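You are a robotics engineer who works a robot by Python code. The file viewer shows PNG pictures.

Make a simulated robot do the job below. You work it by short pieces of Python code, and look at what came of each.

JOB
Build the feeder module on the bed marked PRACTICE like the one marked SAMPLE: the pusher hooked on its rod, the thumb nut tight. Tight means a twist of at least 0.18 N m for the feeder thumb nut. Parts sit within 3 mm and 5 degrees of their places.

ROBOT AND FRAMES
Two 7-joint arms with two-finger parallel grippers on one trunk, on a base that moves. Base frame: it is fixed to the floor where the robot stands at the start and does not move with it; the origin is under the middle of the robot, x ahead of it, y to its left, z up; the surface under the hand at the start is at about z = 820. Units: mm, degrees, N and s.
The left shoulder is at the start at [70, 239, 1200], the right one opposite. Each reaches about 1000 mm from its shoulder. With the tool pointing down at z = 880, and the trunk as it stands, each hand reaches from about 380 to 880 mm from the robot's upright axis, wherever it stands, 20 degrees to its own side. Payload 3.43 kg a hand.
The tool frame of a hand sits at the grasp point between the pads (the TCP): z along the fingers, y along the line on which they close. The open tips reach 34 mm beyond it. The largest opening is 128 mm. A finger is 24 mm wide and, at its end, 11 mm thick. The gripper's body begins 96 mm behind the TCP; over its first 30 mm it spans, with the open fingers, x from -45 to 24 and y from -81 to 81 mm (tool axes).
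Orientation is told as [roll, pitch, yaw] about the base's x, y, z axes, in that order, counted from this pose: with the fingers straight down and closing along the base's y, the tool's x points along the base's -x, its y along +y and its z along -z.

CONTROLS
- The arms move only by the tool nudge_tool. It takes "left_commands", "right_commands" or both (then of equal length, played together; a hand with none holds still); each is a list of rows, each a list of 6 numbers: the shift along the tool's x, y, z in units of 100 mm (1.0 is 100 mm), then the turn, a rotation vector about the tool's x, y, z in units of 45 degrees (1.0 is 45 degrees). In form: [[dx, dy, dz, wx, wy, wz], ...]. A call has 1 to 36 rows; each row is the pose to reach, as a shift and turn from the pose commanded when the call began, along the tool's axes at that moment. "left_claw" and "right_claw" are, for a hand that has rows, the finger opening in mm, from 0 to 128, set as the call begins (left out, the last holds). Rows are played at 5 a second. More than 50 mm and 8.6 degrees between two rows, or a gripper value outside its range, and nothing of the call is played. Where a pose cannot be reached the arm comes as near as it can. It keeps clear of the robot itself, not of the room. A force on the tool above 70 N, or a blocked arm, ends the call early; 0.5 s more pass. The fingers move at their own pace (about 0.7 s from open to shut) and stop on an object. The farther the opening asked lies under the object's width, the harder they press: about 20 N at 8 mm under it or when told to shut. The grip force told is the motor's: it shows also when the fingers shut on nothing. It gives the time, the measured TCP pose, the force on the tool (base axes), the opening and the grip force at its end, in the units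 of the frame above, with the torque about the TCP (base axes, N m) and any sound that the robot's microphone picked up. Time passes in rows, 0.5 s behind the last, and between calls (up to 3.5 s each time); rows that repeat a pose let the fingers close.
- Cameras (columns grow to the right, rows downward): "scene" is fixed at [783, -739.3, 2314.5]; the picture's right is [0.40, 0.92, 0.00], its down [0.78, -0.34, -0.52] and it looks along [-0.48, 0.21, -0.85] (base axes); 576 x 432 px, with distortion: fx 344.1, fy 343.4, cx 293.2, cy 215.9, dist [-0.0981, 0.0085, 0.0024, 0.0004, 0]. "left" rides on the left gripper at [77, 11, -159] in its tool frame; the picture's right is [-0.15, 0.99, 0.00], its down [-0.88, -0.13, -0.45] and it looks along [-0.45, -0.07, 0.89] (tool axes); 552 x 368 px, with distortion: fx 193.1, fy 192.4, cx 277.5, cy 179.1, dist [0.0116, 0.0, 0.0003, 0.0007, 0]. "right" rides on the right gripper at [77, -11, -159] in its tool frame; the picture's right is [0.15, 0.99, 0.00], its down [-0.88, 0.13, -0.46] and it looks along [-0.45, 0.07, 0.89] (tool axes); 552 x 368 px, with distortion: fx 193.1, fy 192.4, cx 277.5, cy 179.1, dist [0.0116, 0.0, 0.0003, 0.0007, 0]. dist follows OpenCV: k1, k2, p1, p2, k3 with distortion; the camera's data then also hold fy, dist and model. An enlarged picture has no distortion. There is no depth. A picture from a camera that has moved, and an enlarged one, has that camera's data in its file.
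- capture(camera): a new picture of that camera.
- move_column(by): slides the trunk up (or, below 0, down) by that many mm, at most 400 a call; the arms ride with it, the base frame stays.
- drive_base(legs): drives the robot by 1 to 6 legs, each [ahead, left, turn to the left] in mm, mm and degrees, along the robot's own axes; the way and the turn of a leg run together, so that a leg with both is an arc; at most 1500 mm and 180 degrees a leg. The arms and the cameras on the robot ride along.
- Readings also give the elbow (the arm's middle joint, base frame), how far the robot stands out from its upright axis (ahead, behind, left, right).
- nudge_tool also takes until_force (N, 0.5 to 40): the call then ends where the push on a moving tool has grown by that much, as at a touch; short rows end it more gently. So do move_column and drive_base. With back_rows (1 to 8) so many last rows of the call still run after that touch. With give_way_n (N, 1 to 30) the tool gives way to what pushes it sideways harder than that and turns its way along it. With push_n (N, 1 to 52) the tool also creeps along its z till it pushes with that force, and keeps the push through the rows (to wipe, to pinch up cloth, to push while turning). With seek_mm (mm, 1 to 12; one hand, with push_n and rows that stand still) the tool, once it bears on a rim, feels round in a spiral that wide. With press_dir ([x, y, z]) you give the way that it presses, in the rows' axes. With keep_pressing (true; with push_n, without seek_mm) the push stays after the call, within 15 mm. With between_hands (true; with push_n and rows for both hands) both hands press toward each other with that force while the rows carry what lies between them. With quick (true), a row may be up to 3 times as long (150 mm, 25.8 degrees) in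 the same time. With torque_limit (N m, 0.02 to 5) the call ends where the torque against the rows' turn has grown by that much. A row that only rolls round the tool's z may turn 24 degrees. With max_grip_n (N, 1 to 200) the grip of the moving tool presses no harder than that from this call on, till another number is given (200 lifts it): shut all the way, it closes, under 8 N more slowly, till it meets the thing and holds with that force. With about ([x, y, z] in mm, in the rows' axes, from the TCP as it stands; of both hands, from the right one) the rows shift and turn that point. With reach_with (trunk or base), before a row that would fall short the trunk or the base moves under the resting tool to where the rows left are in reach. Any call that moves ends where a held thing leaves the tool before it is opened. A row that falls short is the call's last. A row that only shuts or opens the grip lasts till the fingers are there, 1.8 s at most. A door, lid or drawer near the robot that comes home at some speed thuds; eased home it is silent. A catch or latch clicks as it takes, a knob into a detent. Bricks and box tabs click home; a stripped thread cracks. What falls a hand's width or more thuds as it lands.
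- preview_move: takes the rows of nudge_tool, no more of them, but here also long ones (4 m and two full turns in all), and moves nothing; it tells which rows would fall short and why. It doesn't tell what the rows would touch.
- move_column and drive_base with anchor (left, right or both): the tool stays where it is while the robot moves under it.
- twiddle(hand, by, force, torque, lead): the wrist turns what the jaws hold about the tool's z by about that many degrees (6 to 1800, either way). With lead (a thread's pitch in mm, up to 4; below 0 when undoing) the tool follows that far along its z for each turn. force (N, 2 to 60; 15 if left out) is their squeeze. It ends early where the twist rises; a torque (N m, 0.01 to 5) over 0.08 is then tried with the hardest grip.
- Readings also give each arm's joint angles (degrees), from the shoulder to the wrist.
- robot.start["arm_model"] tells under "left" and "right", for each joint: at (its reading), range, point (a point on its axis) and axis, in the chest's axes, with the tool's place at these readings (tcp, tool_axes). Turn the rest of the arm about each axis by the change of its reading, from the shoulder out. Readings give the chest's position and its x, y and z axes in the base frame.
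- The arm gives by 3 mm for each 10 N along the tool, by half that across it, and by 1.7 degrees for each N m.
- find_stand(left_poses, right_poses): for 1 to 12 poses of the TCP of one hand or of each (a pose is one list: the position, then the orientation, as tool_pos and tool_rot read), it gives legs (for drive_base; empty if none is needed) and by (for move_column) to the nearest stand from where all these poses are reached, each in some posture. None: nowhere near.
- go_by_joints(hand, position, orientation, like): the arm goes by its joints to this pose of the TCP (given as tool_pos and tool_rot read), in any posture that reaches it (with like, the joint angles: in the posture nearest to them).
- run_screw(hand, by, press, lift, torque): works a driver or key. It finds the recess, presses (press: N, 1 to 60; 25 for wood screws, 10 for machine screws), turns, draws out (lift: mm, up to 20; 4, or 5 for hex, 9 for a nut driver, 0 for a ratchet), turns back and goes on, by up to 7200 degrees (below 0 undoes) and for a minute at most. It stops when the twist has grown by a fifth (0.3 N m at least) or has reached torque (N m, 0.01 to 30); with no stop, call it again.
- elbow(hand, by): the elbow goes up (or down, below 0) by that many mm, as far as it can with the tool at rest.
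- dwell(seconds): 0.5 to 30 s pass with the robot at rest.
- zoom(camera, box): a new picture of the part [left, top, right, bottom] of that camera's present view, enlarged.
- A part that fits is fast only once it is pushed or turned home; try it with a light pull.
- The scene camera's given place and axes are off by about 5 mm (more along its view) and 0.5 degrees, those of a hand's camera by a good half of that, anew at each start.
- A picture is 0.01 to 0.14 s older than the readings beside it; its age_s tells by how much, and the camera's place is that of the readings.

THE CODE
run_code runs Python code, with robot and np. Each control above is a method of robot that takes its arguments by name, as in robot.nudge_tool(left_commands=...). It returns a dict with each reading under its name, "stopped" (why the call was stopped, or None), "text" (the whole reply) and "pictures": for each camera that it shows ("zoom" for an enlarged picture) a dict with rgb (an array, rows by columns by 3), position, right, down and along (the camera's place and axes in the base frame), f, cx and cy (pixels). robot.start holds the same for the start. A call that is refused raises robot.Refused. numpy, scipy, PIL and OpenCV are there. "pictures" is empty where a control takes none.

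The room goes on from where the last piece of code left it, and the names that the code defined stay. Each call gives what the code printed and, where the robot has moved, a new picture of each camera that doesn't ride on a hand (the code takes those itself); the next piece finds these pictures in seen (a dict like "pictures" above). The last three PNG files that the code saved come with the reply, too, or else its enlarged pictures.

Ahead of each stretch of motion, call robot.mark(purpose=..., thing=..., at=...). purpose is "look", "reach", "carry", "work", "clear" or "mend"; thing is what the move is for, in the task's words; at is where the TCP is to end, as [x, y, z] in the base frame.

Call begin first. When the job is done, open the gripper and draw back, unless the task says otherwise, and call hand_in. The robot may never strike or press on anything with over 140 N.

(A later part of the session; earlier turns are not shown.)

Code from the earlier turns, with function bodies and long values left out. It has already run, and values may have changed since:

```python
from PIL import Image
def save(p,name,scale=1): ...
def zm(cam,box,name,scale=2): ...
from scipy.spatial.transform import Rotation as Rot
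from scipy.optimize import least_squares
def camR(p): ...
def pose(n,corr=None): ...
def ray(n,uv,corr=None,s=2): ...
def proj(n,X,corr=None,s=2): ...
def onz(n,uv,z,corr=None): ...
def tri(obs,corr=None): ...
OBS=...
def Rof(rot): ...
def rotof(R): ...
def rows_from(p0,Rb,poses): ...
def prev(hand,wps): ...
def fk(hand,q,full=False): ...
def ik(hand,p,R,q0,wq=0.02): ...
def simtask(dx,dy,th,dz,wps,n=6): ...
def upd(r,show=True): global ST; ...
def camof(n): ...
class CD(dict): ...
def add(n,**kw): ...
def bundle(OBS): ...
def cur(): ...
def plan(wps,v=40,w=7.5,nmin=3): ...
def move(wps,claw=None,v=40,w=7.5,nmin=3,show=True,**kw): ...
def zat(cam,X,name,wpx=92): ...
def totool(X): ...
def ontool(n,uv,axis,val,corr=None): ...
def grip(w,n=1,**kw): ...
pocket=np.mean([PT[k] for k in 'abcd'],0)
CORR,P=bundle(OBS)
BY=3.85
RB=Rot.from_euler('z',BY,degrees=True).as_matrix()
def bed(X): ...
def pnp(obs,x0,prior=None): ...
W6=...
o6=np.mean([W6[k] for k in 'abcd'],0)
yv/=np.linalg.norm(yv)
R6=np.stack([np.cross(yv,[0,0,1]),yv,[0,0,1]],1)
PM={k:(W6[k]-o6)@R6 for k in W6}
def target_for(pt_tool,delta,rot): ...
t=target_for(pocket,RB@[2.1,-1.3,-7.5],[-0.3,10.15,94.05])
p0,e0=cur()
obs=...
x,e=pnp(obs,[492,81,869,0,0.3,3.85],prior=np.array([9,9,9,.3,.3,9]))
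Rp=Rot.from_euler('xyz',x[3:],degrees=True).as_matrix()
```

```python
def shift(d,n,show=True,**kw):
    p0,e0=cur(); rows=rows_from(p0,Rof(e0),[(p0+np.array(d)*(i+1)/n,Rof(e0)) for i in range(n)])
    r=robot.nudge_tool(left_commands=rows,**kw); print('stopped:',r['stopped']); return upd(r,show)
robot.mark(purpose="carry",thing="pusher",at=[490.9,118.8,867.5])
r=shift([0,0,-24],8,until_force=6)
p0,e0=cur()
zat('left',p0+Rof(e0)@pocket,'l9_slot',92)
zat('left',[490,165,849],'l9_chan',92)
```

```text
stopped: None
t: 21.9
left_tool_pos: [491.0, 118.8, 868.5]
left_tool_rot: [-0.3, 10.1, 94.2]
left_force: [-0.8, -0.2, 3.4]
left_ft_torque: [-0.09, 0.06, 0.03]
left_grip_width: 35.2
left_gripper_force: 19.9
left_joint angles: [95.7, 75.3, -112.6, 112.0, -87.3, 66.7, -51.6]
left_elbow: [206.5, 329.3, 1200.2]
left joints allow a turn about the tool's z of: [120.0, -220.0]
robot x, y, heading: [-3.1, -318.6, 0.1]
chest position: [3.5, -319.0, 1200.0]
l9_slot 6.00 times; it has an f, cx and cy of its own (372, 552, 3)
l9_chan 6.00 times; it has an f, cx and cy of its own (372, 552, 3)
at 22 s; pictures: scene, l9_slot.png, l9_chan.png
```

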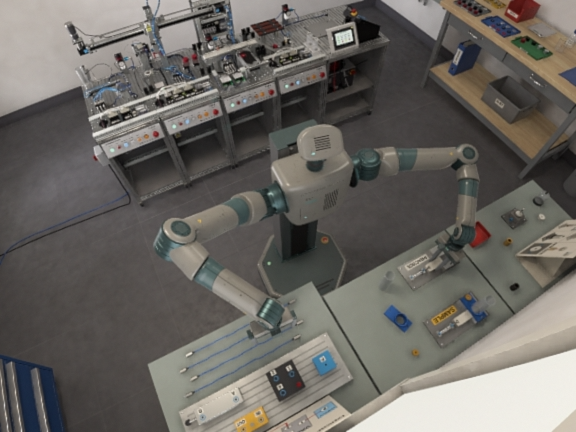

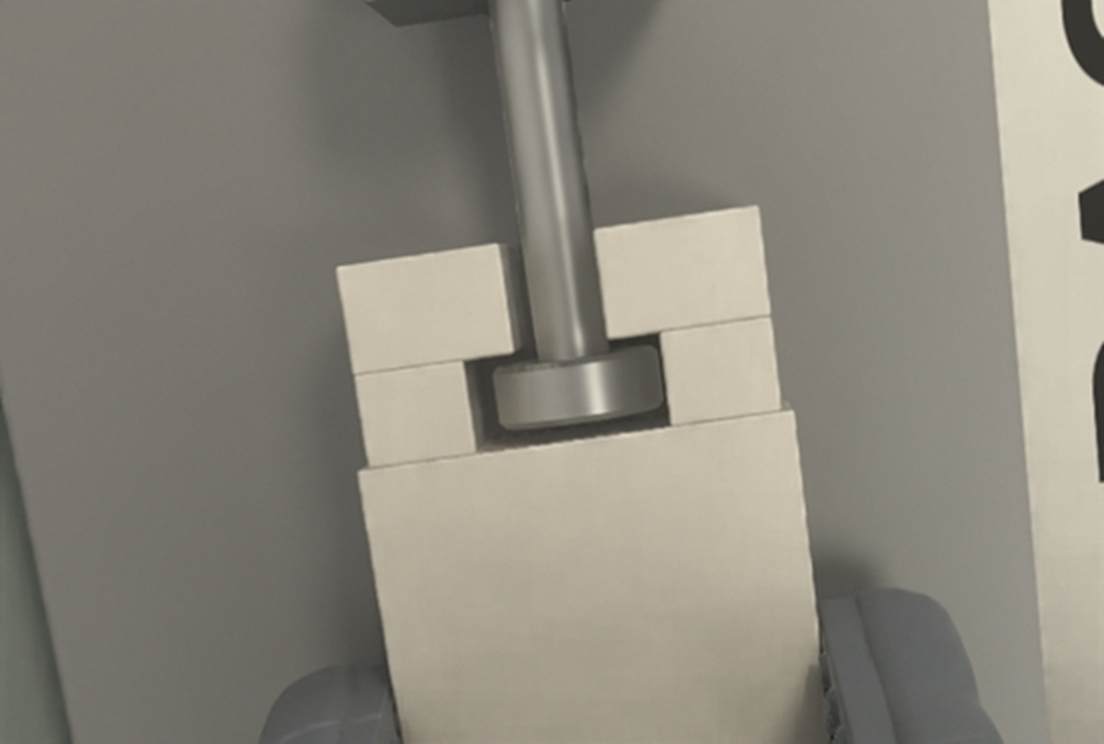

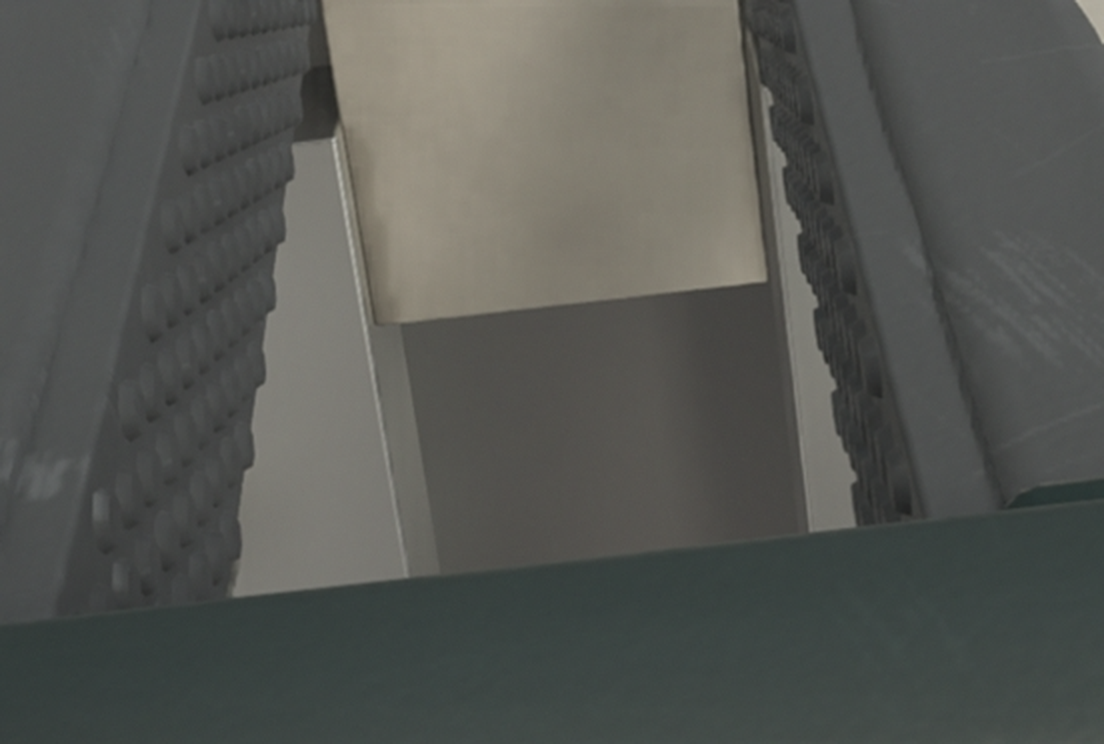

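```python
robot.mark(purpose="clear",thing="pusher",at=[492,116,915])
r=grip(54)
hd=P['h_hole2']-P['h_hole1']; hy=np.degrees(np.arctan2(hd[1],hd[0])); print(P['h_col'],P['h_hole1'],P['h_hole2'],hy,np.linalg.norm(hd), np.linalg.norm((P['p_pin']-P['p_stud'])[:2]))
hc=P['h_col']
robot.mark(purpose="reach",thing="blue tube holder",at=[hc[0],hc[1],857.5])
wps=[[492,117,905,0,9,93],[560,20,940,0,5,62],[625,-130,925,0,1,28],[hc[0],hc[1],892,0,0,hy]]
rows,T=plan(wps); print(robot.preview_move(left_commands=rows)['text'], np.linalg.norm(T[:,:2]-P['tube_top'][:2],axis=1).min()); print(T[:4])
r=move(wps,claw=80)
zat('left',(P['h_hole1']+P['h_hole2'])/2,'l10_hold',190)
zat('scene',[490,120,840],'s_prac2',96)
zat('left',P['tube_top']-[0,0,60],'l10_tube',260)
```

```text
stopped: None
t: 22.5
left_tool_pos: [491.0, 119.2, 865.1]
left_tool_rot: [-0.7, 10.0, 93.8]
left_force: [1.3, 0.1, 0.5]
left_mean force: [0.05, -0.09, 1.18]
left_ft_torque: [-0.01, 0.01, -0.02]
left_grip_width: 54.3
left_gripper_force: 0.1
left_joint angles: [95.4, 75.4, -112.7, 112.3, -88.0, 66.3, -51.2]
left_elbow: [204.7, 326.3, 1201.8]
left joints allow a turn about the tool's z of: [120.0, -220.0]
robot x, y, heading: [-3.1, -318.6, 0.1]
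chest position: [3.7, -318.9, 1199.9]
[ 639.66 -169.61  840.6 ] [ 584.99 -189.26  828.31] [ 674.53 -157.36  827.62] 19.61228708023184 95.05568950461608 94.53843592289084
every row is in reach 151.23069334741388
[[491.12 118.92 880.05  -0.41   9.69  93.7 ]
 [493.03 115.34 909.43   0.     8.72  92.41]
 [508.07  95.27 925.34   0.     7.52  85.53]
 [523.78  74.26 932.77   0.     6.74  78.57]]
14 rows; stopped: None
t: 26.6
left_tool_pos: [641.3, -172.7, 892.0]
left_tool_rot: [0.2, 0.1, 19.8]
left_force: [0.1, 0.1, 0.7]
left_ft_torque: [-0.02, 0.01, 0.02]
left_grip_width: 80.2
left_gripper_force: 0.1
left_joint angles: [94.3, 29.1, -107.5, 92.7, -86.9, 74.4, -97.6]
left_elbow: [457.4, 101.8, 1220.3]
left joints allow a turn about the tool's z of: [70.0, -270.0]
robot x, y, heading: [-3.1, -318.6, 0.1]
chest position: [5.3, -318.8, 1199.4]
l10_hold 2.92 times; it has an f, cx and cy of its own (372, 552, 3)
s_prac2 5.63 times; it has an f, cx and cy of its own (435, 576, 3)
l10_tube 2.16 times; it has an f, cx and cy of its own (372, 552, 3)
at 27 s; pictures: scene, l10_hold.png, s_prac2.png, l10_tube.png
```

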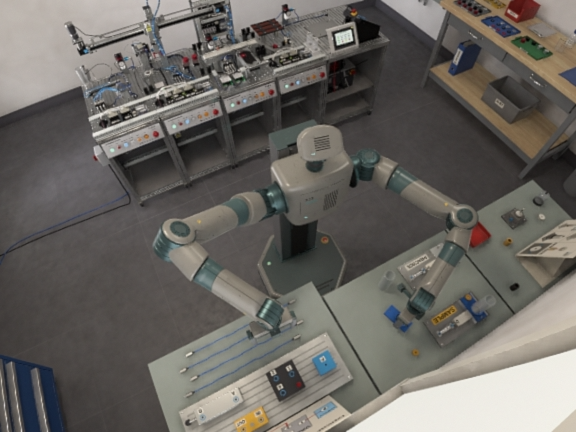

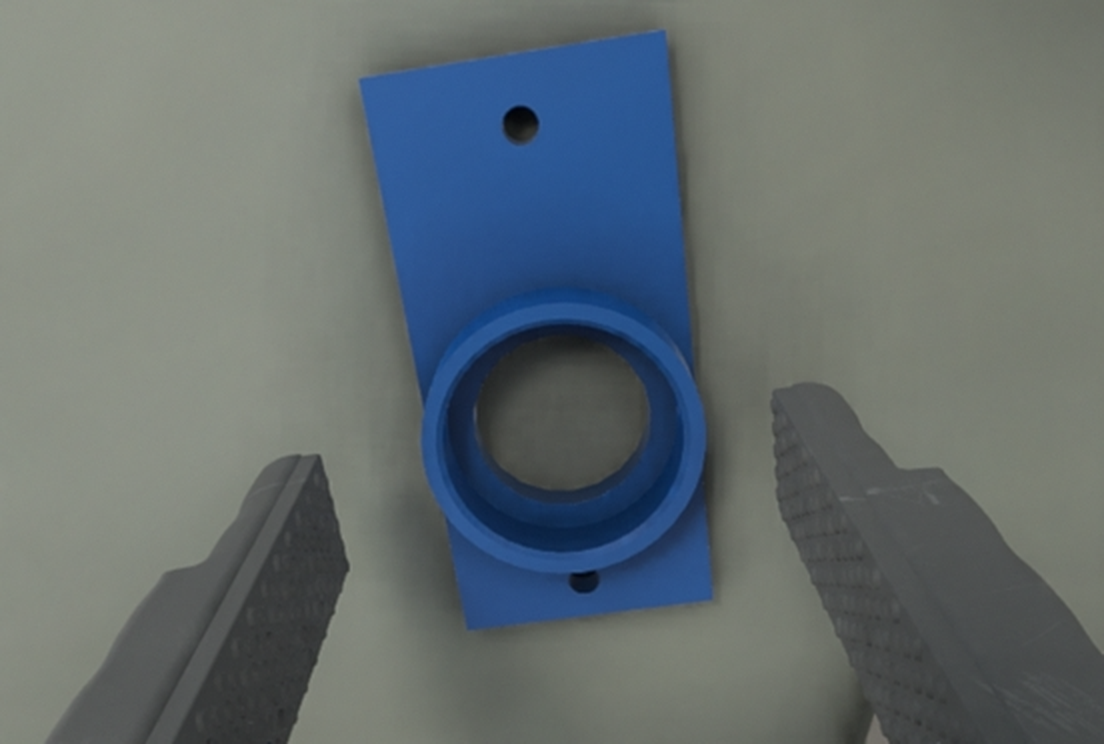

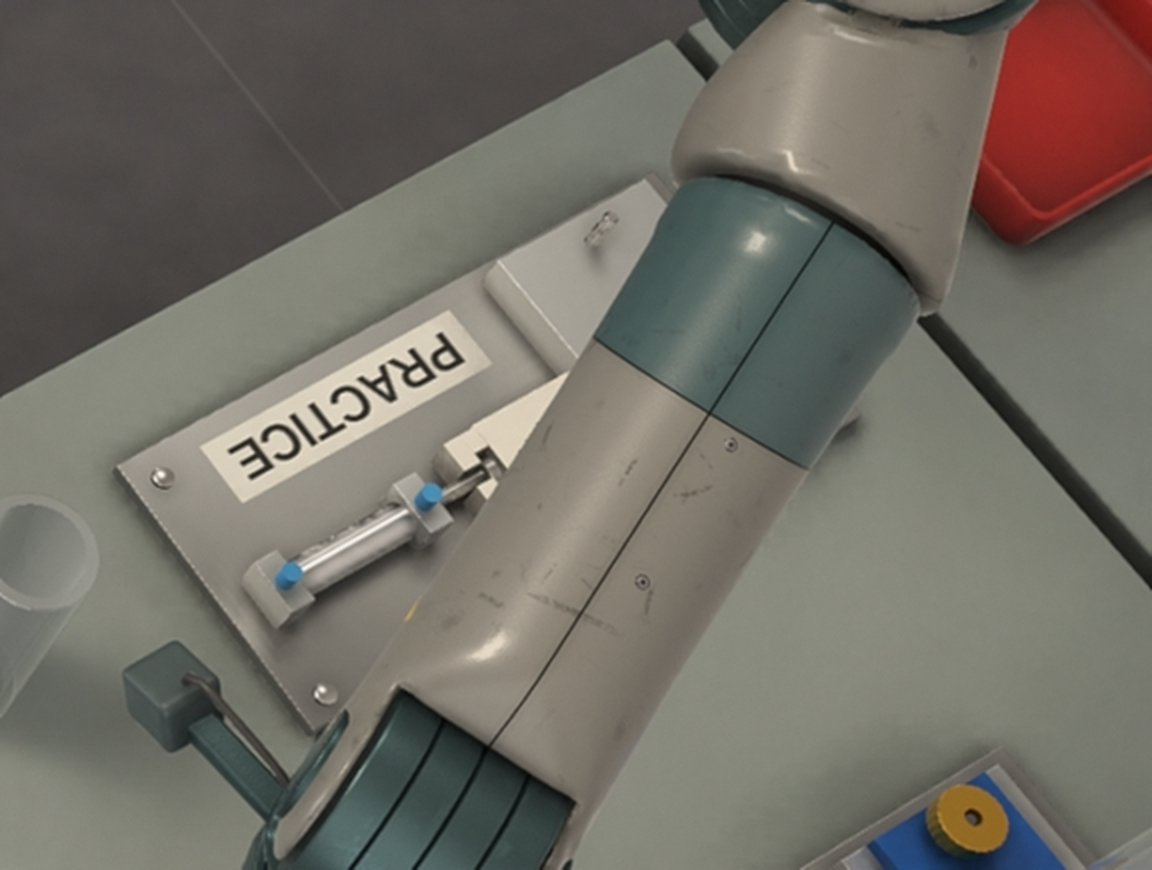

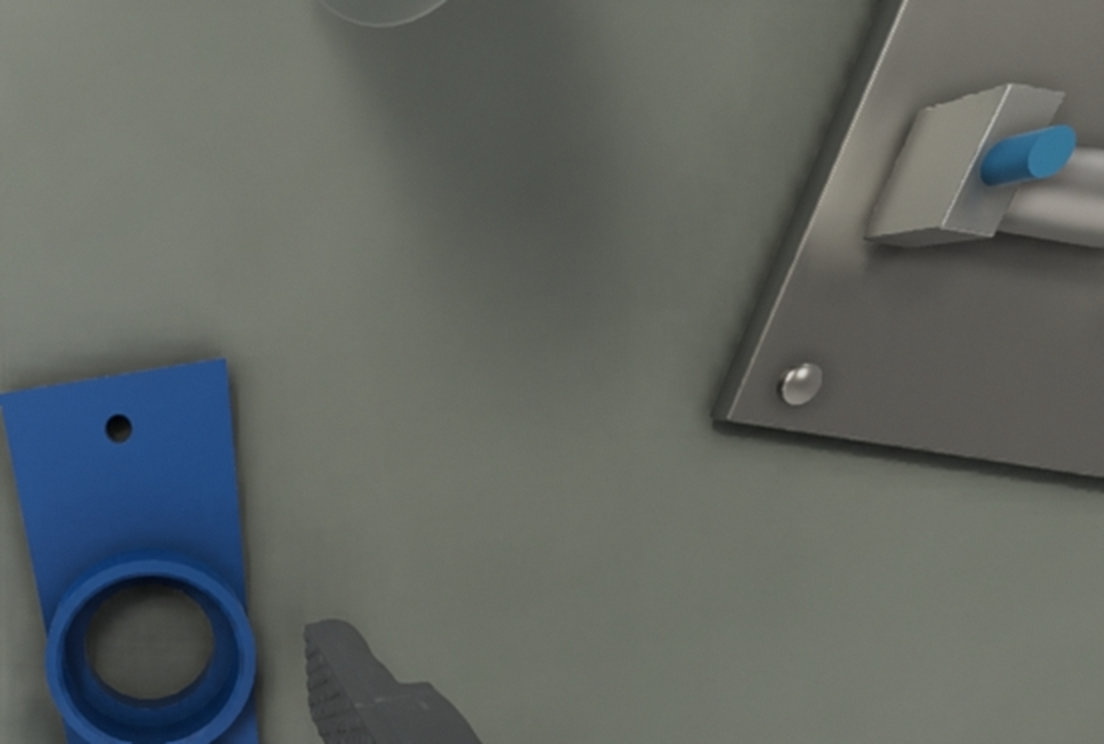

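```python
add('l10_hold',h_hole1=(520,125),h_c1=(665,30),h_c2=(360,80),h_c3=(713,599),h_c4=(468,630),h_hole2=(584,581))
add('l10_tube',p_scr2=(803,384),p_blue1=(1052,152))
CORR,P=bundle(OBS); print(CORR['Ml'],CORR['l10'])
for k in P:
    if k[:2]=='h_': print(k,P[k],tri(OBS[k])[1])
h1=onz('l10_hold',(520,125),828);h2=onz('l10_hold',(584,581),828); hd=(h2-h1)/np.linalg.norm(h2-h1); hy=np.degrees(np.arctan2(hd[1],hd[0]))
hc=h1+hd*57; print(h1,h2,hc,hy,'hole dia',np.linalg.norm(onz('l10_hold',(502,126),828)-onz('l10_hold',(539,124),828)))
robot.mark(purpose="reach",thing="blue tube holder",at=[hc[0],hc[1],858])
r=move([[hc[0],hc[1],858,0,0,hy]],v=15)
zat('left',(P['h_hole1']+P['h_hole2'])/2,'l11_hold',210)
```

```text
[-1.43  0.65 -0.42  0.08 -0.27 -0.09] [-1.5   0.5  -0.03  0.11 -0.28 -0.12]
h_hole1 [ 585.06 -189.23  828.48] [0.03 0.07 0.08 0.14 0.08]
h_c1 [ 564.79 -166.67  827.6 ] [0.42 0.11 0.05 0.11 0.42]
h_c2 [ 583.64 -219.4   827.63] [0.13 0.23 0.35 0.22 0.3 ]
h_c3 [ 673.42 -127.94  827.73] [0.11 0.32 0.15 0.07 0.17]
h_c4 [ 692.23 -180.68  827.72] [0.6  0.38 0.32 0.34 0.07]
h_hole2 [ 674.61 -157.38  827.94] [0.11 0.23 0.11 0.1  0.14]
h_col [ 639.66 -169.59  840.81] [0.16 0.16]
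[ 585.17 -189.26  828.  ] [ 674.75 -157.36  828.  ] [ 638.86 -170.14  828.  ] 19.60045282171706 hole dia 6.839486424646261
5 rows; stopped: None
t: 28.1
left_tool_pos: [637.3, -168.1, 860.1]
left_tool_rot: [0.2, 0.1, 19.9]
left_force: [-0.1, 1.2, 1.0]
left_ft_torque: [0.0, -0.01, 0.02]
left_grip_width: 80.2
left_gripper_force: 0.0
left_joint angles: [92.1, 29.0, -109.4, 92.3, -88.9, 71.6, -97.4]
left_elbow: [460.2, 102.4, 1203.6]
left joints allow a turn about the tool's z of: [70.0, -270.0]
robot x, y, heading: [-3.1, -318.6, 0.1]
chest position: [5.4, -318.8, 1199.2]
l11_hold 2.64 times; it has an f, cx and cy of its own (372, 552, 3)
at 28 s; pictures: scene, l11_hold.png
```

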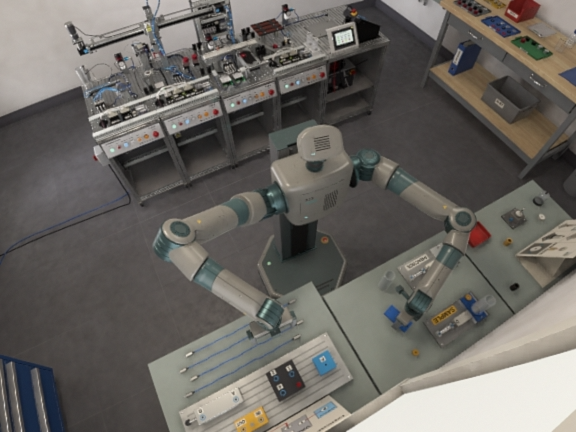

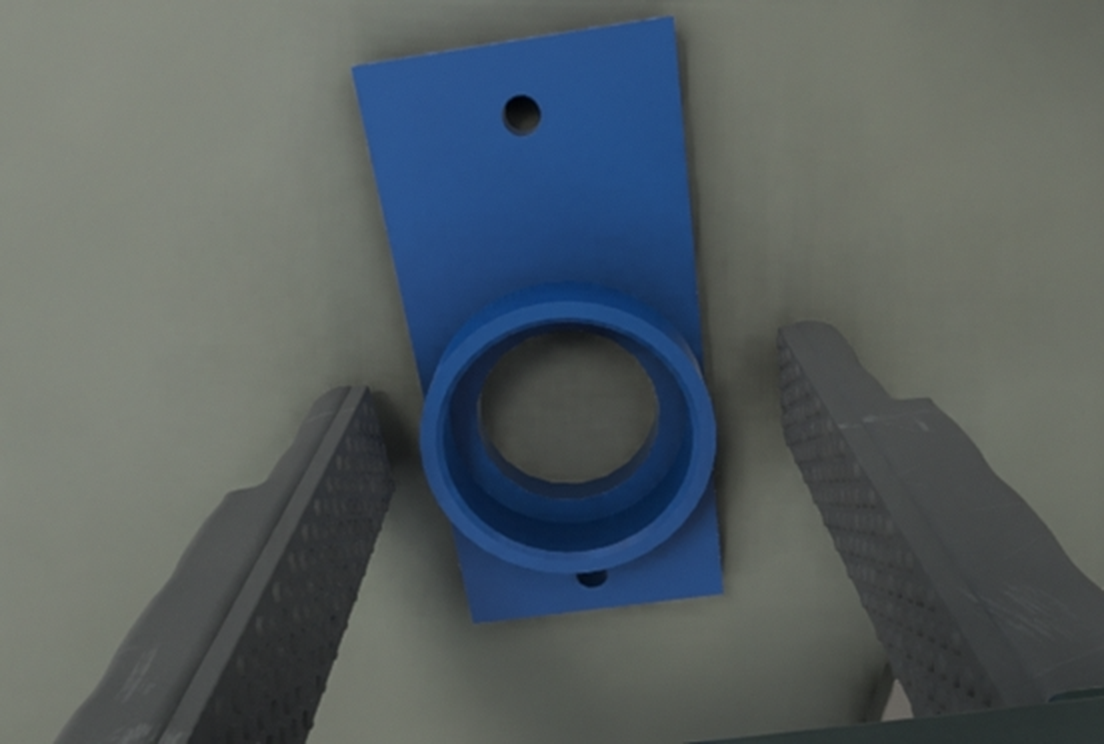

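```python
p0,e0=cur()
h1=onz('l11_hold',(521,115),828);h2=onz('l11_hold',(592,577),828); hc=h1+(h2-h1)*57/95; print(hc)
d=np.r_[hc[:2],858.0]-p0
rows=rows_from(p0,Rof(e0),[(p0+d,Rof([0,0,19.6]))]*3)
r=upd(robot.nudge_tool(left_commands=rows,left_claw=44))
zat('left',(P['h_hole1']+P['h_hole2'])/2,'l12_hold',210)
```

```text
[ 638.24 -168.44  828.  ]
t: 28.7
left_tool_pos: [639.0, -167.2, 858.0]
left_tool_rot: [-0.1, -0.1, 19.4]
left_force: [-1.3, -0.2, 3.2]
left_mean force: [-1.28, -0.14, 2.39]
left_ft_torque: [0.08, 0.05, 0.01]
left_grip_width: 55.8
left_gripper_force: 19.5
left_joint angles: [92.0, 29.1, -109.4, 92.3, -89.2, 71.3, -97.9]
left_elbow: [460.6, 100.9, 1201.8]
left joints allow a turn about the tool's z of: [70.0, -270.0]
robot x, y, heading: [-3.1, -318.6, 0.1]
chest position: [5.1, -320.5, 1200.3]
l12_hold 2.64 times; it has an f, cx and cy of its own (372, 552, 3)
at 29 s; pictures: scene, l12_hold.png
```

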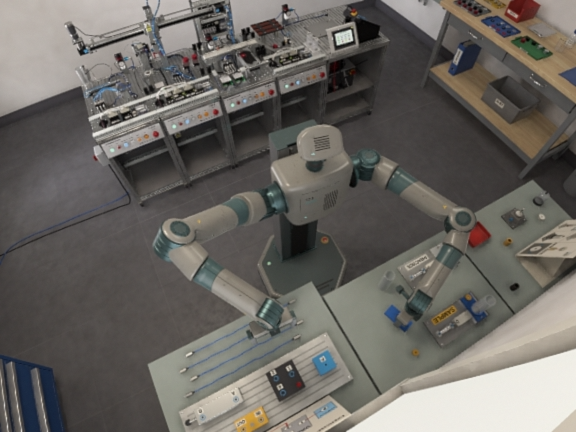

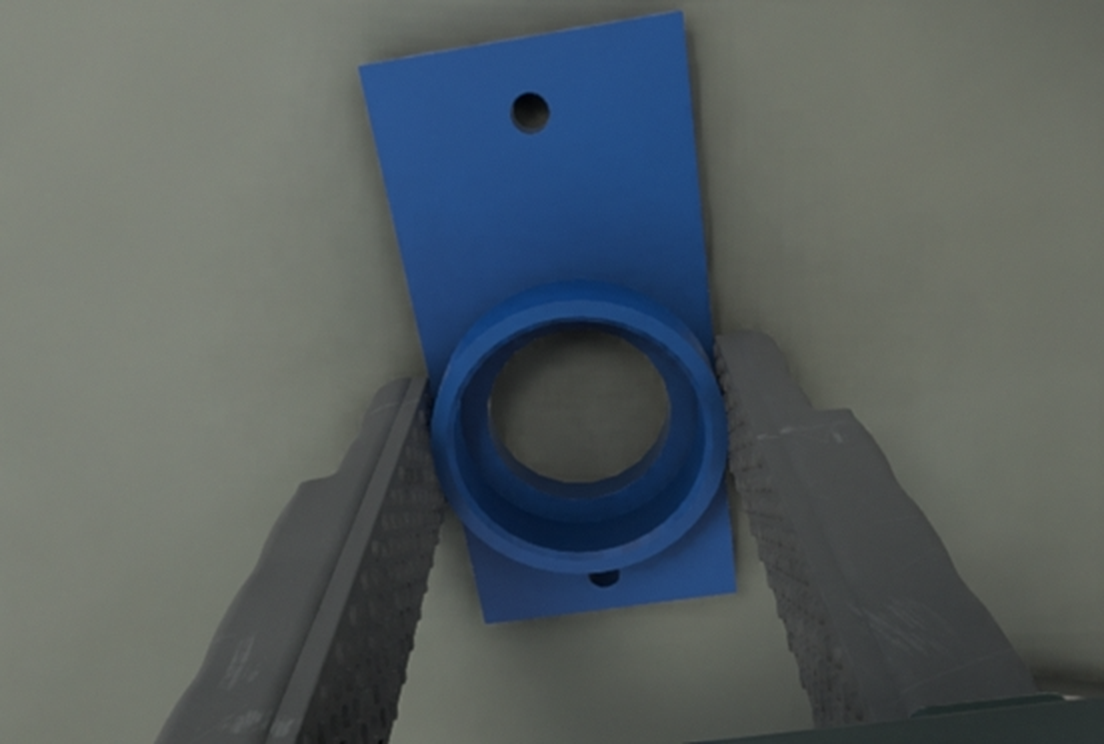

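```python
W12={k:onz('l12_hold',uv,828) for k,uv in dict(h1=(530,113),h2=(604,576),c1=(683,11),c2=(359,67),c3=(736,591),c4=(486,624)).items()}
HT={k:totool(v) for k,v in W12.items()}; print(HT)
xv=(W12['c3']+W12['c4']-W12['c1']-W12['c2']); xv/=np.linalg.norm(xv); R12=np.stack([xv,np.cross([0,0,1],xv),[0,0,1]],1)
HM={k:(v-W12['h1'])@R12 for k,v in W12.items()}; print(HM)
Rg=Rot.from_euler('z',3.8,degrees=True).as_matrix()@R12.T@Rof(cur()[1]); rot=rotof(Rg)
t=np.r_[P['p_stud'][:2],890]-Rg@HT['h1']; print(t,rot)
robot.mark(purpose="carry",thing="blue tube holder",at=[t[0],t[1],886])
wps=[[638,-160,905,0,0,19],[610,-30,945,0,0,14],[525,135,945,0,0,6],[*t,*rot]]
rows,T=plan(wps); print(robot.preview_move(left_commands=rows)['text'])
r=move(wps)
p0,e0=cur()
zat('left',p0+Rof(e0)@[10,0,30],'l13_hold',210)
zat('left',p0+Rof(e0)@HT['h1'],'l13_h1',92)
zat('left',[465,85,835],'l13_bed',190)
```

```text
{'h1': array([58.36,  0.75, 29.9 ]), 'h2': array([-36.03,   1.36,  30.06]), 'c1': array([70.34, 28.44, 29.83]), 'c2': array([ 69.83, -26.83,  29.93]), 'c3': array([-43.84,  29.11,  30.03]), 'c4': array([-44.55, -25.96,  30.12])}
{'h1': array([0., 0., 0.]), 'h2': array([94.39, -0.02,  0.  ]), 'c1': array([-11.79,  27.77,   0.  ]), 'c2': array([-11.66, -27.5 ,   0.  ]), 'c3': array([102.39,  27.67,   0.  ]), 'c4': array([102.73, -27.41,   0.  ])}
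[487.26 177.89 920.  ] [-0.1  -0.1   3.41]
every row is in reach
14 rows; stopped: None
t: 33.0
left_tool_pos: [487.3, 179.9, 917.8]
left_tool_rot: [-0.5, -0.3, 3.4]
left_force: [0.2, -0.1, -1.4]
left_ft_torque: [-0.02, -0.02, 0.04]
left_grip_width: 55.8
left_gripper_force: 20.0
left_joint angles: [100.7, 78.1, -109.8, 111.5, -91.2, 79.9, -143.7]
left_elbow: [186.1, 335.7, 1208.1]
left joints allow a turn about the tool's z of: [20.0, -310.0]
robot x, y, heading: [-3.1, -318.6, 0.1]
chest position: [3.4, -318.9, 1200.1]
l13_hold 2.64 times; it has an f, cx and cy of its own (372, 552, 3)
l13_h1 6.01 times; it has an f, cx and cy of its own (372, 552, 3)
l13_bed 2.92 times; it has an f, cx and cy of its own (372, 552, 3)
at 33 s; pictures: scene, l13_hold.png, l13_h1.png, l13_bed.png
```

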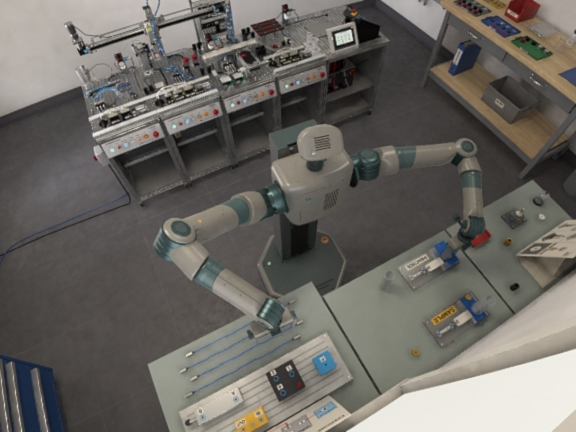

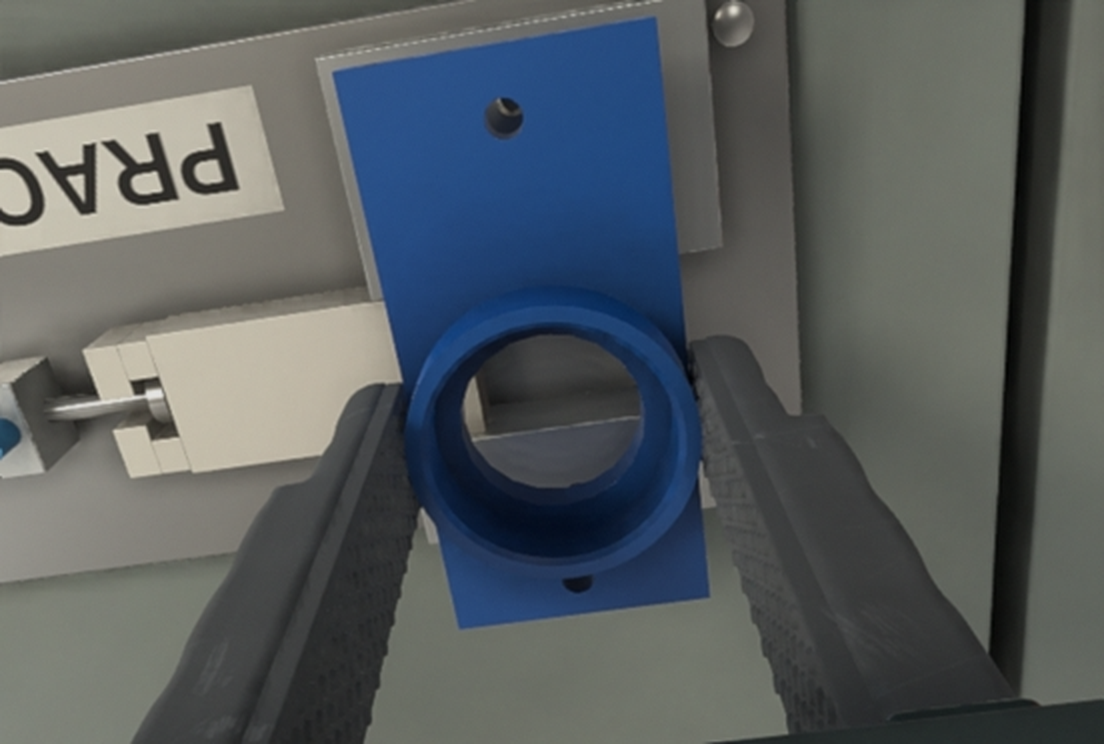

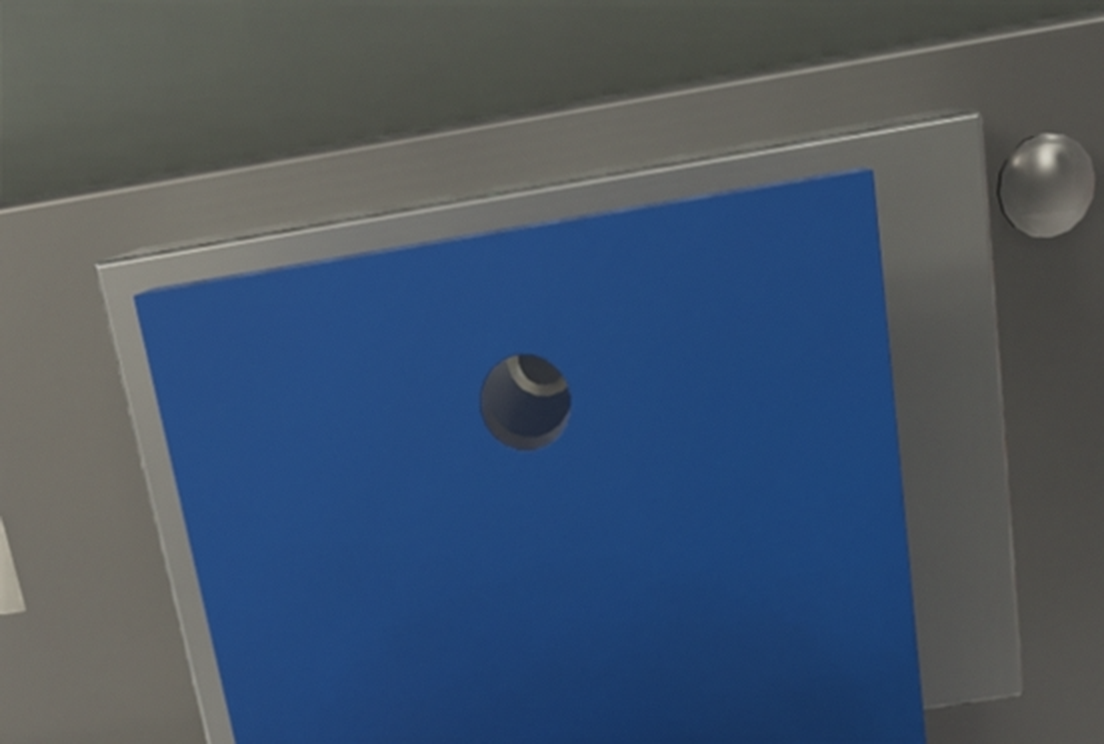

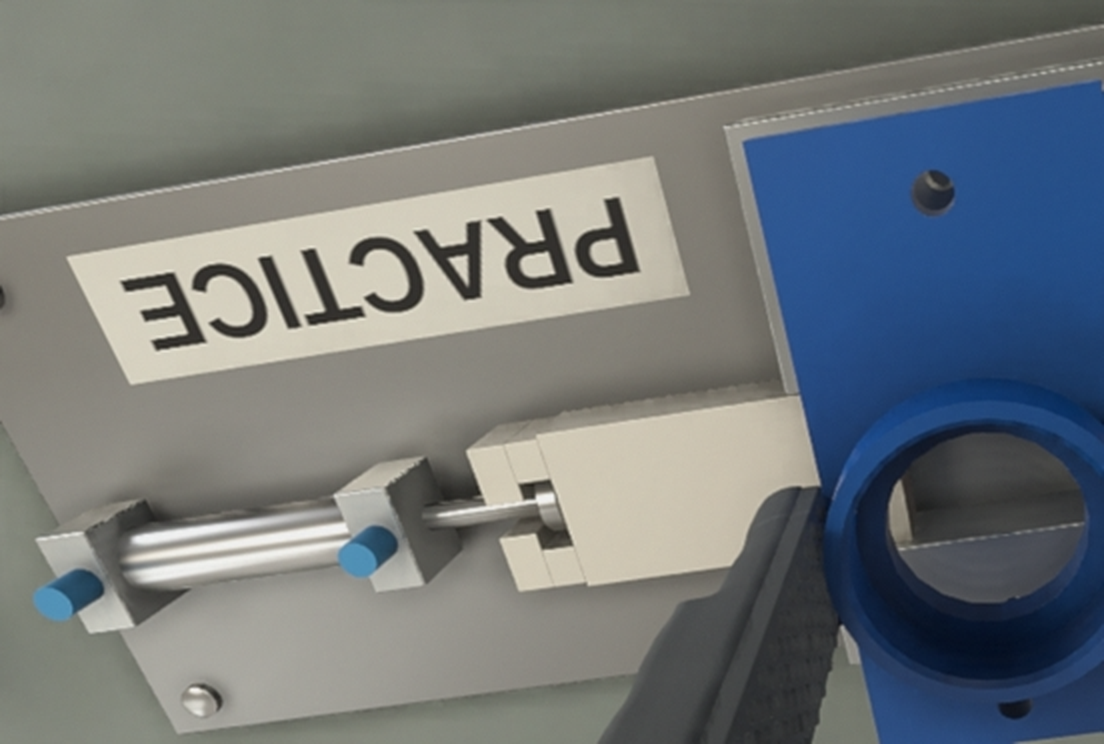

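```python
def crop(n,c,r,name,k=8,gain=1.0):
    im=Image.open(n+'.png').crop((c[0]-r,c[1]-r,c[0]+r,c[1]+r)).resize((2*r*k,2*r*k),Image.BICUBIC)
    Image.fromarray(np.clip(np.array(im)*gain,0,255).astype('uint8')).save(name)
crop('l13_h1',(526,400),60,'c.png',6,1.8)
add('l13_h1',p_A1=(97,266),p_A4=(979,114),p_A3=(1020,694),p_stud=(544,361))
add('l13_bed',p_lab1=(66,257),p_lab2=(131,385),p_lab3=(690,294),p_lab4=(654,156),p_blue1=(53,602),p_blue2=(358,559),p_scr2=(199,702),p_A2=(785,394))
CORR,P=bundle(OBS); print(CORR['Ml'],CORR['l13'])
for k in P:
    if k[:2]=='p_': print(k,P[k],bed(P[k]),tri(OBS[k])[1])
obs=[('l13_h1',uv,HM[k]) for k,uv in dict(h1=(526,401),c1=(874,170),c2=(134,296)).items()]+[('l13_hold',uv,HM[k]) for k,uv in dict(c3=(710,596),c4=(460,629)).items()]
x,e=pnp(obs,[429,176,888,-0.4,-0.2,3.8],prior=np.array([9,9,9,.3,.3,9])); print('holder',x,e)
Rp=Rot.from_euler('xyz',x[3:],degrees=True).as_matrix(); print('h1 bottom',bed(x[:3]+Rp@[0,0,-7]),'h2 bottom',bed(x[:3]+Rp@[94.4,0,-7]))
print('stud',bed(onz('l13_h1',(544,361),P['p_stud'][2])))
```

```text
[-1.31  0.68 -0.64  0.08 -0.3  -0.1 ] [-1.15  0.72 -1.55  0.07 -0.33 -0.17]
p_scr1 [439.02 -36.52 830.01] [ -61.38 -152.75  830.01] [0.23 0.05 0.21 0.15 0.09]
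p_scr2 [542.53 -29.69 830.39] [  42.36 -152.88  830.39] [0.18 0.27 0.29 0.08 0.31 0.21 0.04 0.08]
p_blue1 [500.34 -26.41 858.78] [   0.49 -146.77  858.78] [0.99 0.26 0.45 0.33 0.41 0.09 0.3  0.14]
p_blue2 [495.81  43.49 858.75] [  0.66 -76.73 858.75] [0.42 0.11 0.22 0.25 0.24 0.15 0.13]
p_lab1 [433.72 -14.67 828.45] [ -65.2  -130.59  828.45] [0.43 0.09 0.34 0.24 0.06 0.04]
p_lab2 [461.46 -12.93 828.38] [ -37.4  -130.72  828.38] [0.57 0.08 0.33 0.16 0.2  0.04 0.27]
p_lab3 [452.76 116.73 828.19] [-37.37  -0.76 828.19] [0.28 0.12 0.42 0.05 0.19 0.07 0.04]
p_lab4 [425.11 114.93 828.15] [-65.08  -0.7  828.15] [0.1  0.19 0.06 0.2  0.23 0.28 0.09]
p_A1 [420.14 134.93 848.94] [-68.7   19.59 848.94] [0.67 0.16 0.09 0.27 0.53 0.12]
p_A2 [470.64 138.05 849.23] [-18.11  19.31 849.23] [0.2  0.26 0.15 0.31 0.26]
p_A3 [465.54 217.22 848.63] [-17.87  98.64 848.63] [0.24 0.24 0.25 0.19]
p_A4 [414.92 213.99 848.76] [-68.6   98.82 848.76] [0.17 0.21 0.09 0.11]
p_B1 [508.12 140.55 848.65] [ 19.46  19.29 848.65] [0.49 0.36 0.15 0.19]
p_B2 [535.16 142.77 848.41] [ 46.58  19.68 848.41] [0.76 0.39 0.41 0.23]
p_B3 [529.75 221.76 849.03] [ 46.49  98.86 849.03] [0.76 0.47 0.54 0.03]
p_B4 [503.18 220.16 848.13] [ 19.88  99.05 848.13] [0.5  0.09 0.31 0.17]
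p_stud [429.33 175.27 872.2 ] [-56.82  59.22 872.2 ] [0.55 0.04 0.34 0.25]
p_pin [523.43 181.36 861.64] [ 37.47  58.97 861.64] [0.57 0.18 0.28 0.55]
holder [430.56 174.35 888.55  -0.48  -0.07   3.68] 0.9556506381370582
h1 bottom [-55.64  58.16 881.55] h2 bottom [ 38.75  57.88 881.67]
stud [-56.78  59.24 872.2 ]
at 33 s; pictures: c.png
```

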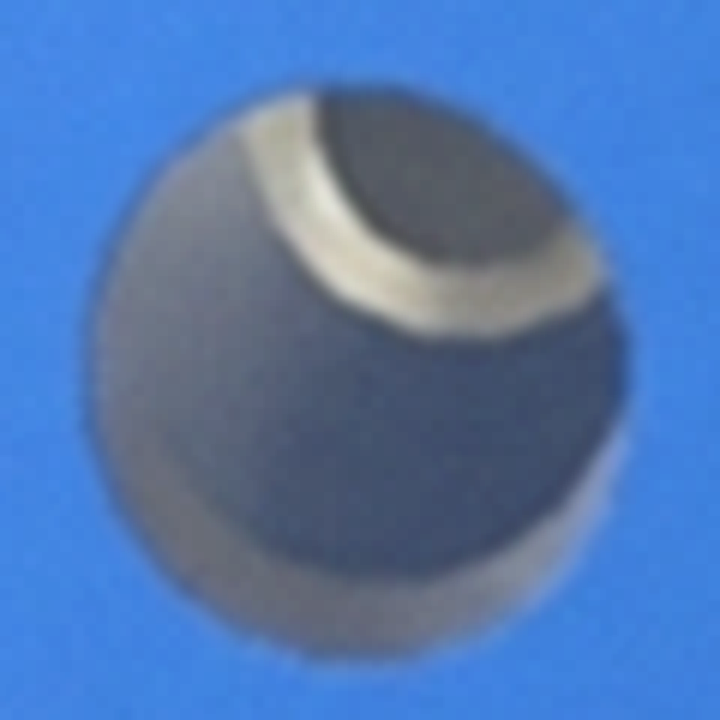

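```python
add('l13_h1',p_stud=(544,357))
t=target_for(HT['h1']+[0,0,7],RB@[-1.4,1.1,-6.5],[-0.2,-0.2,3.4]); print(t)
r=move([t],nmin=3)
p0,e0=cur()
zat('left',p0+Rof(e0)@[10,0,30],'l14_hold',210)
zat('left',p0+Rof(e0)@HT['h1'],'l14_h1',92)
crop('l14_h1',(526,400),70,'c.png',5,1.8)
```

```text
[485.91 180.71 911.2   -0.2   -0.2    3.4 ]
3 rows; stopped: None
t: 34.0
left_tool_pos: [487.3, 178.2, 912.1]
left_tool_rot: [0.0, -0.1, 3.2]
left_force: [0.0, 0.9, -1.6]
left_ft_torque: [0.0, -0.02, -0.01]
left_grip_width: 55.8
left_gripper_force: 19.8
left_joint angles: [100.1, 77.7, -110.0, 111.7, -92.1, 79.7, -143.0]
left_elbow: [190.2, 336.2, 1211.2]
left joints allow a turn about the tool's z of: [30.0, -310.0]
robot x, y, heading: [-3.1, -318.6, 0.1]
chest position: [3.4, -318.9, 1200.1]
l14_hold 2.64 times; it has an f, cx and cy of its own (372, 552, 3)
l14_h1 6.01 times; it has an f, cx and cy of its own (372, 552, 3)
at 34 s; pictures: scene, l14_hold.png, l14_h1.png, c.png
```

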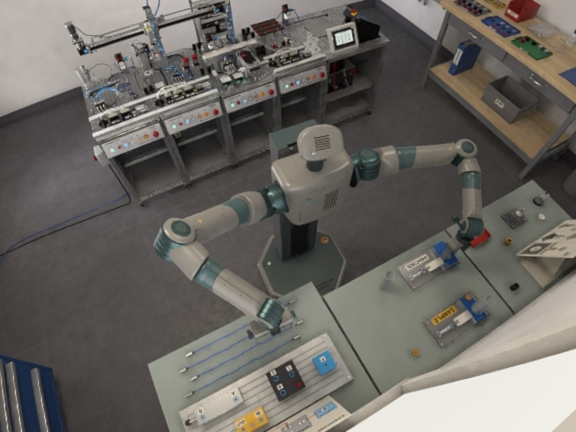

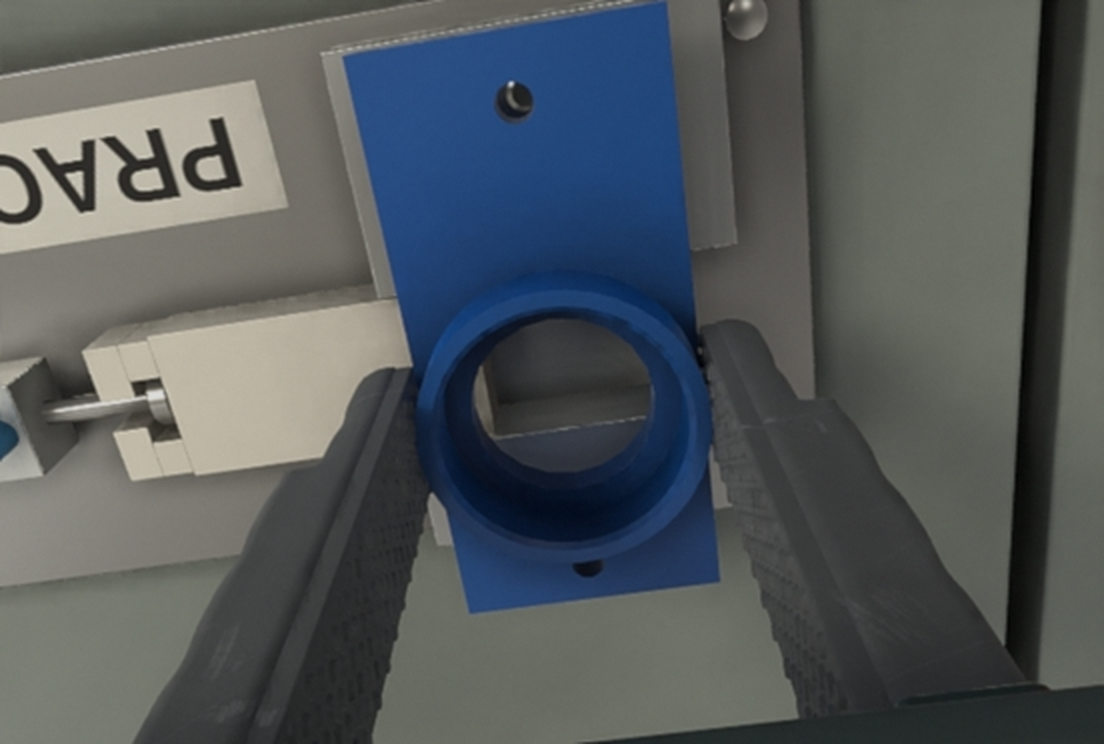

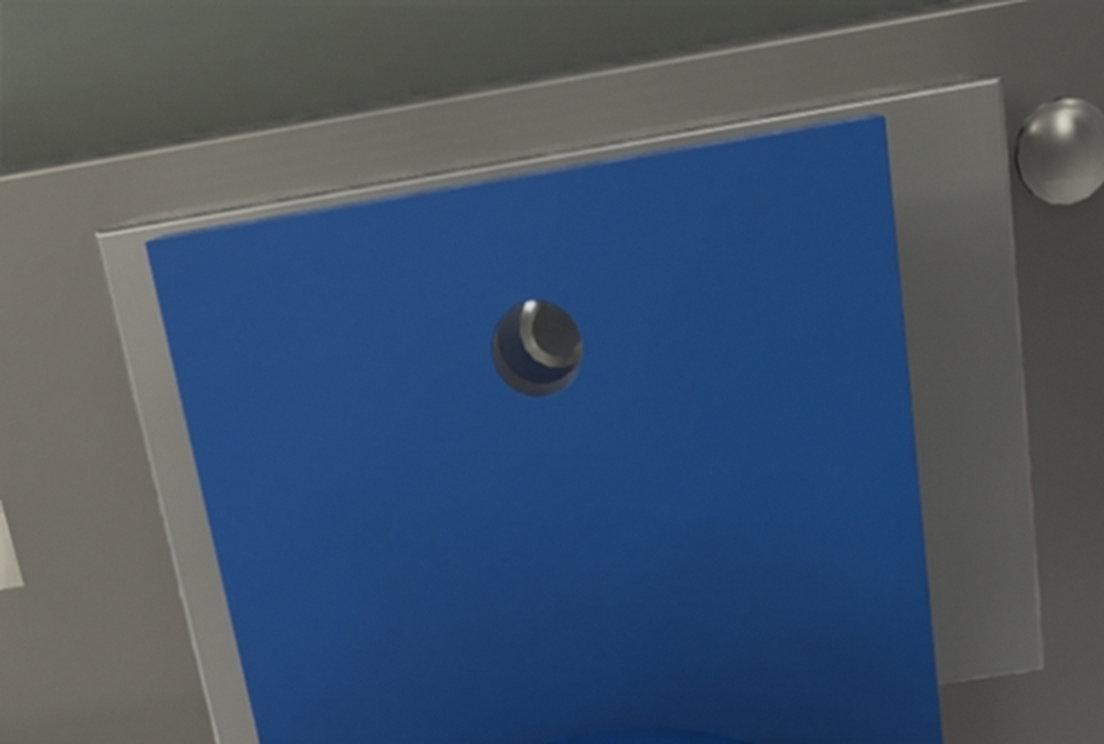

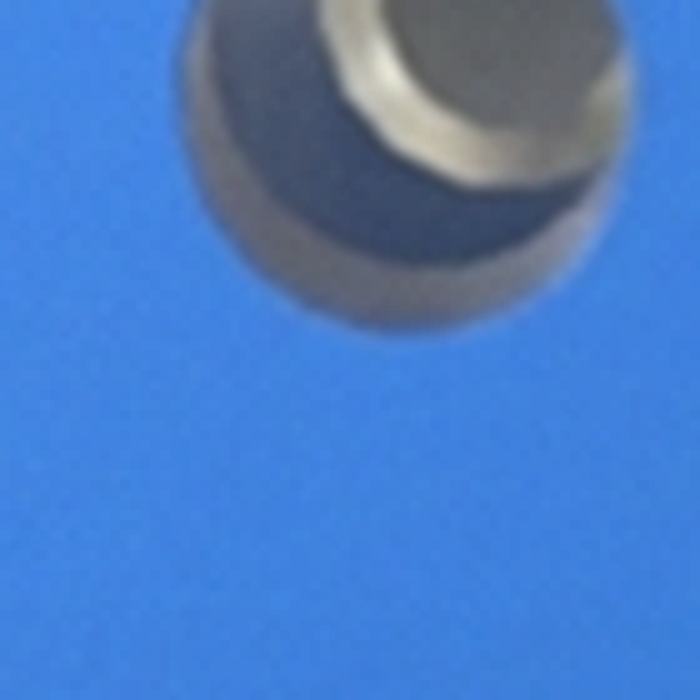

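```python
def localize(view,obs):
    sig=np.array([1,1,1,.15,.15,.15])
    def f(x):
        c=CD(CORR); c[view]=CORR['Ml']+x
        return np.r_[np.concatenate([(proj(n,P[k],c)-uv)/1.5 for n,k,uv in obs]),x/sig]
    s=least_squares(f,np.zeros(6)); CORR[view]=CORR['Ml']+s.x; print('view',s.x,np.abs(s.fun[:-6]).max()*1.5)
localize('l14',[('l14_h1','p_A1',(97,234)),('l14_h1','p_A4',(1000,79)),('l14_h1','p_A3',(1042,668)),('l14_hold','p_lab4',(255,80)),('l14_hold','p_lab3',(288,207)),('l14_hold','p_A2',(378,296))])
obs=[('l14_h1',uv,HM[k]) for k,uv in dict(h1=(538,347),c1=(886,116),c2=(146,242)).items()]+[('l14_hold',uv,HM[k]) for k,uv in dict(c3=(720,580),c4=(470,613)).items()]
x,e=pnp(obs,[429,176,882,-0.1,-0.1,3.8],prior=np.array([9,9,9,.3,.3,9])); print('holder',x,e)
Rp=Rot.from_euler('xyz',x[3:],degrees=True).as_matrix(); print('h1 bottom',bed(x[:3]+Rp@[0,0,-7]),'h2 bottom',bed(x[:3]+Rp@[94.4,0,-7]))
print('stud',bed(onz('l14_h1',(559.5,327),P['p_stud'][2])))
```

```text
view [-0.75  1.49  0.68 -0.12 -0.03 -0.05] 2.4077479277547127
holder [429.34 173.98 882.39  -0.14   0.11   3.62] 0.9031350772031601
h1 bottom [-56.92  57.91 875.39] h2 bottom [ 37.48  57.54 875.21]
stud [-57.11  59.42 872.2 ]
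at 34 s; pictures: none, as the robot has not moved
```

```python
r=shift(RB@[-0.15,1.4,-1.8],2)
p0,e0=cur()
zat('left',p0+Rof(e0)@[10,0,30],'l15_hold',210)
zat('left',p0+Rof(e0)@HT['h1'],'l15_h1',92)
crop('l15_h1',(535,360),80,'c.png',5,1.8)
```

```text
stopped: None
t: 34.6
left_tool_pos: [486.2, 180.0, 909.0]
left_tool_rot: [0.1, -0.1, 3.4]
left_force: [0.3, 0.9, -1.7]
left_ft_torque: [0.0, -0.04, -0.03]
left_grip_width: 55.8
left_gripper_force: 19.8
left_joint angles: [99.8, 77.9, -110.1, 111.6, -92.2, 79.4, -143.3]
left_elbow: [186.9, 332.9, 1211.8]
left joints allow a turn about the tool's z of: [20.0, -310.0]
robot x, y, heading: [-3.1, -318.6, 0.1]
chest position: [3.4, -318.8, 1200.1]
l15_hold 2.64 times; it has an f, cx and cy of its own (372, 552, 3)
l15_h1 6.00 times; it has an f, cx and cy of its own (372, 552, 3)
at 35 s; pictures: scene, l15_hold.png, l15_h1.png, c.png
```

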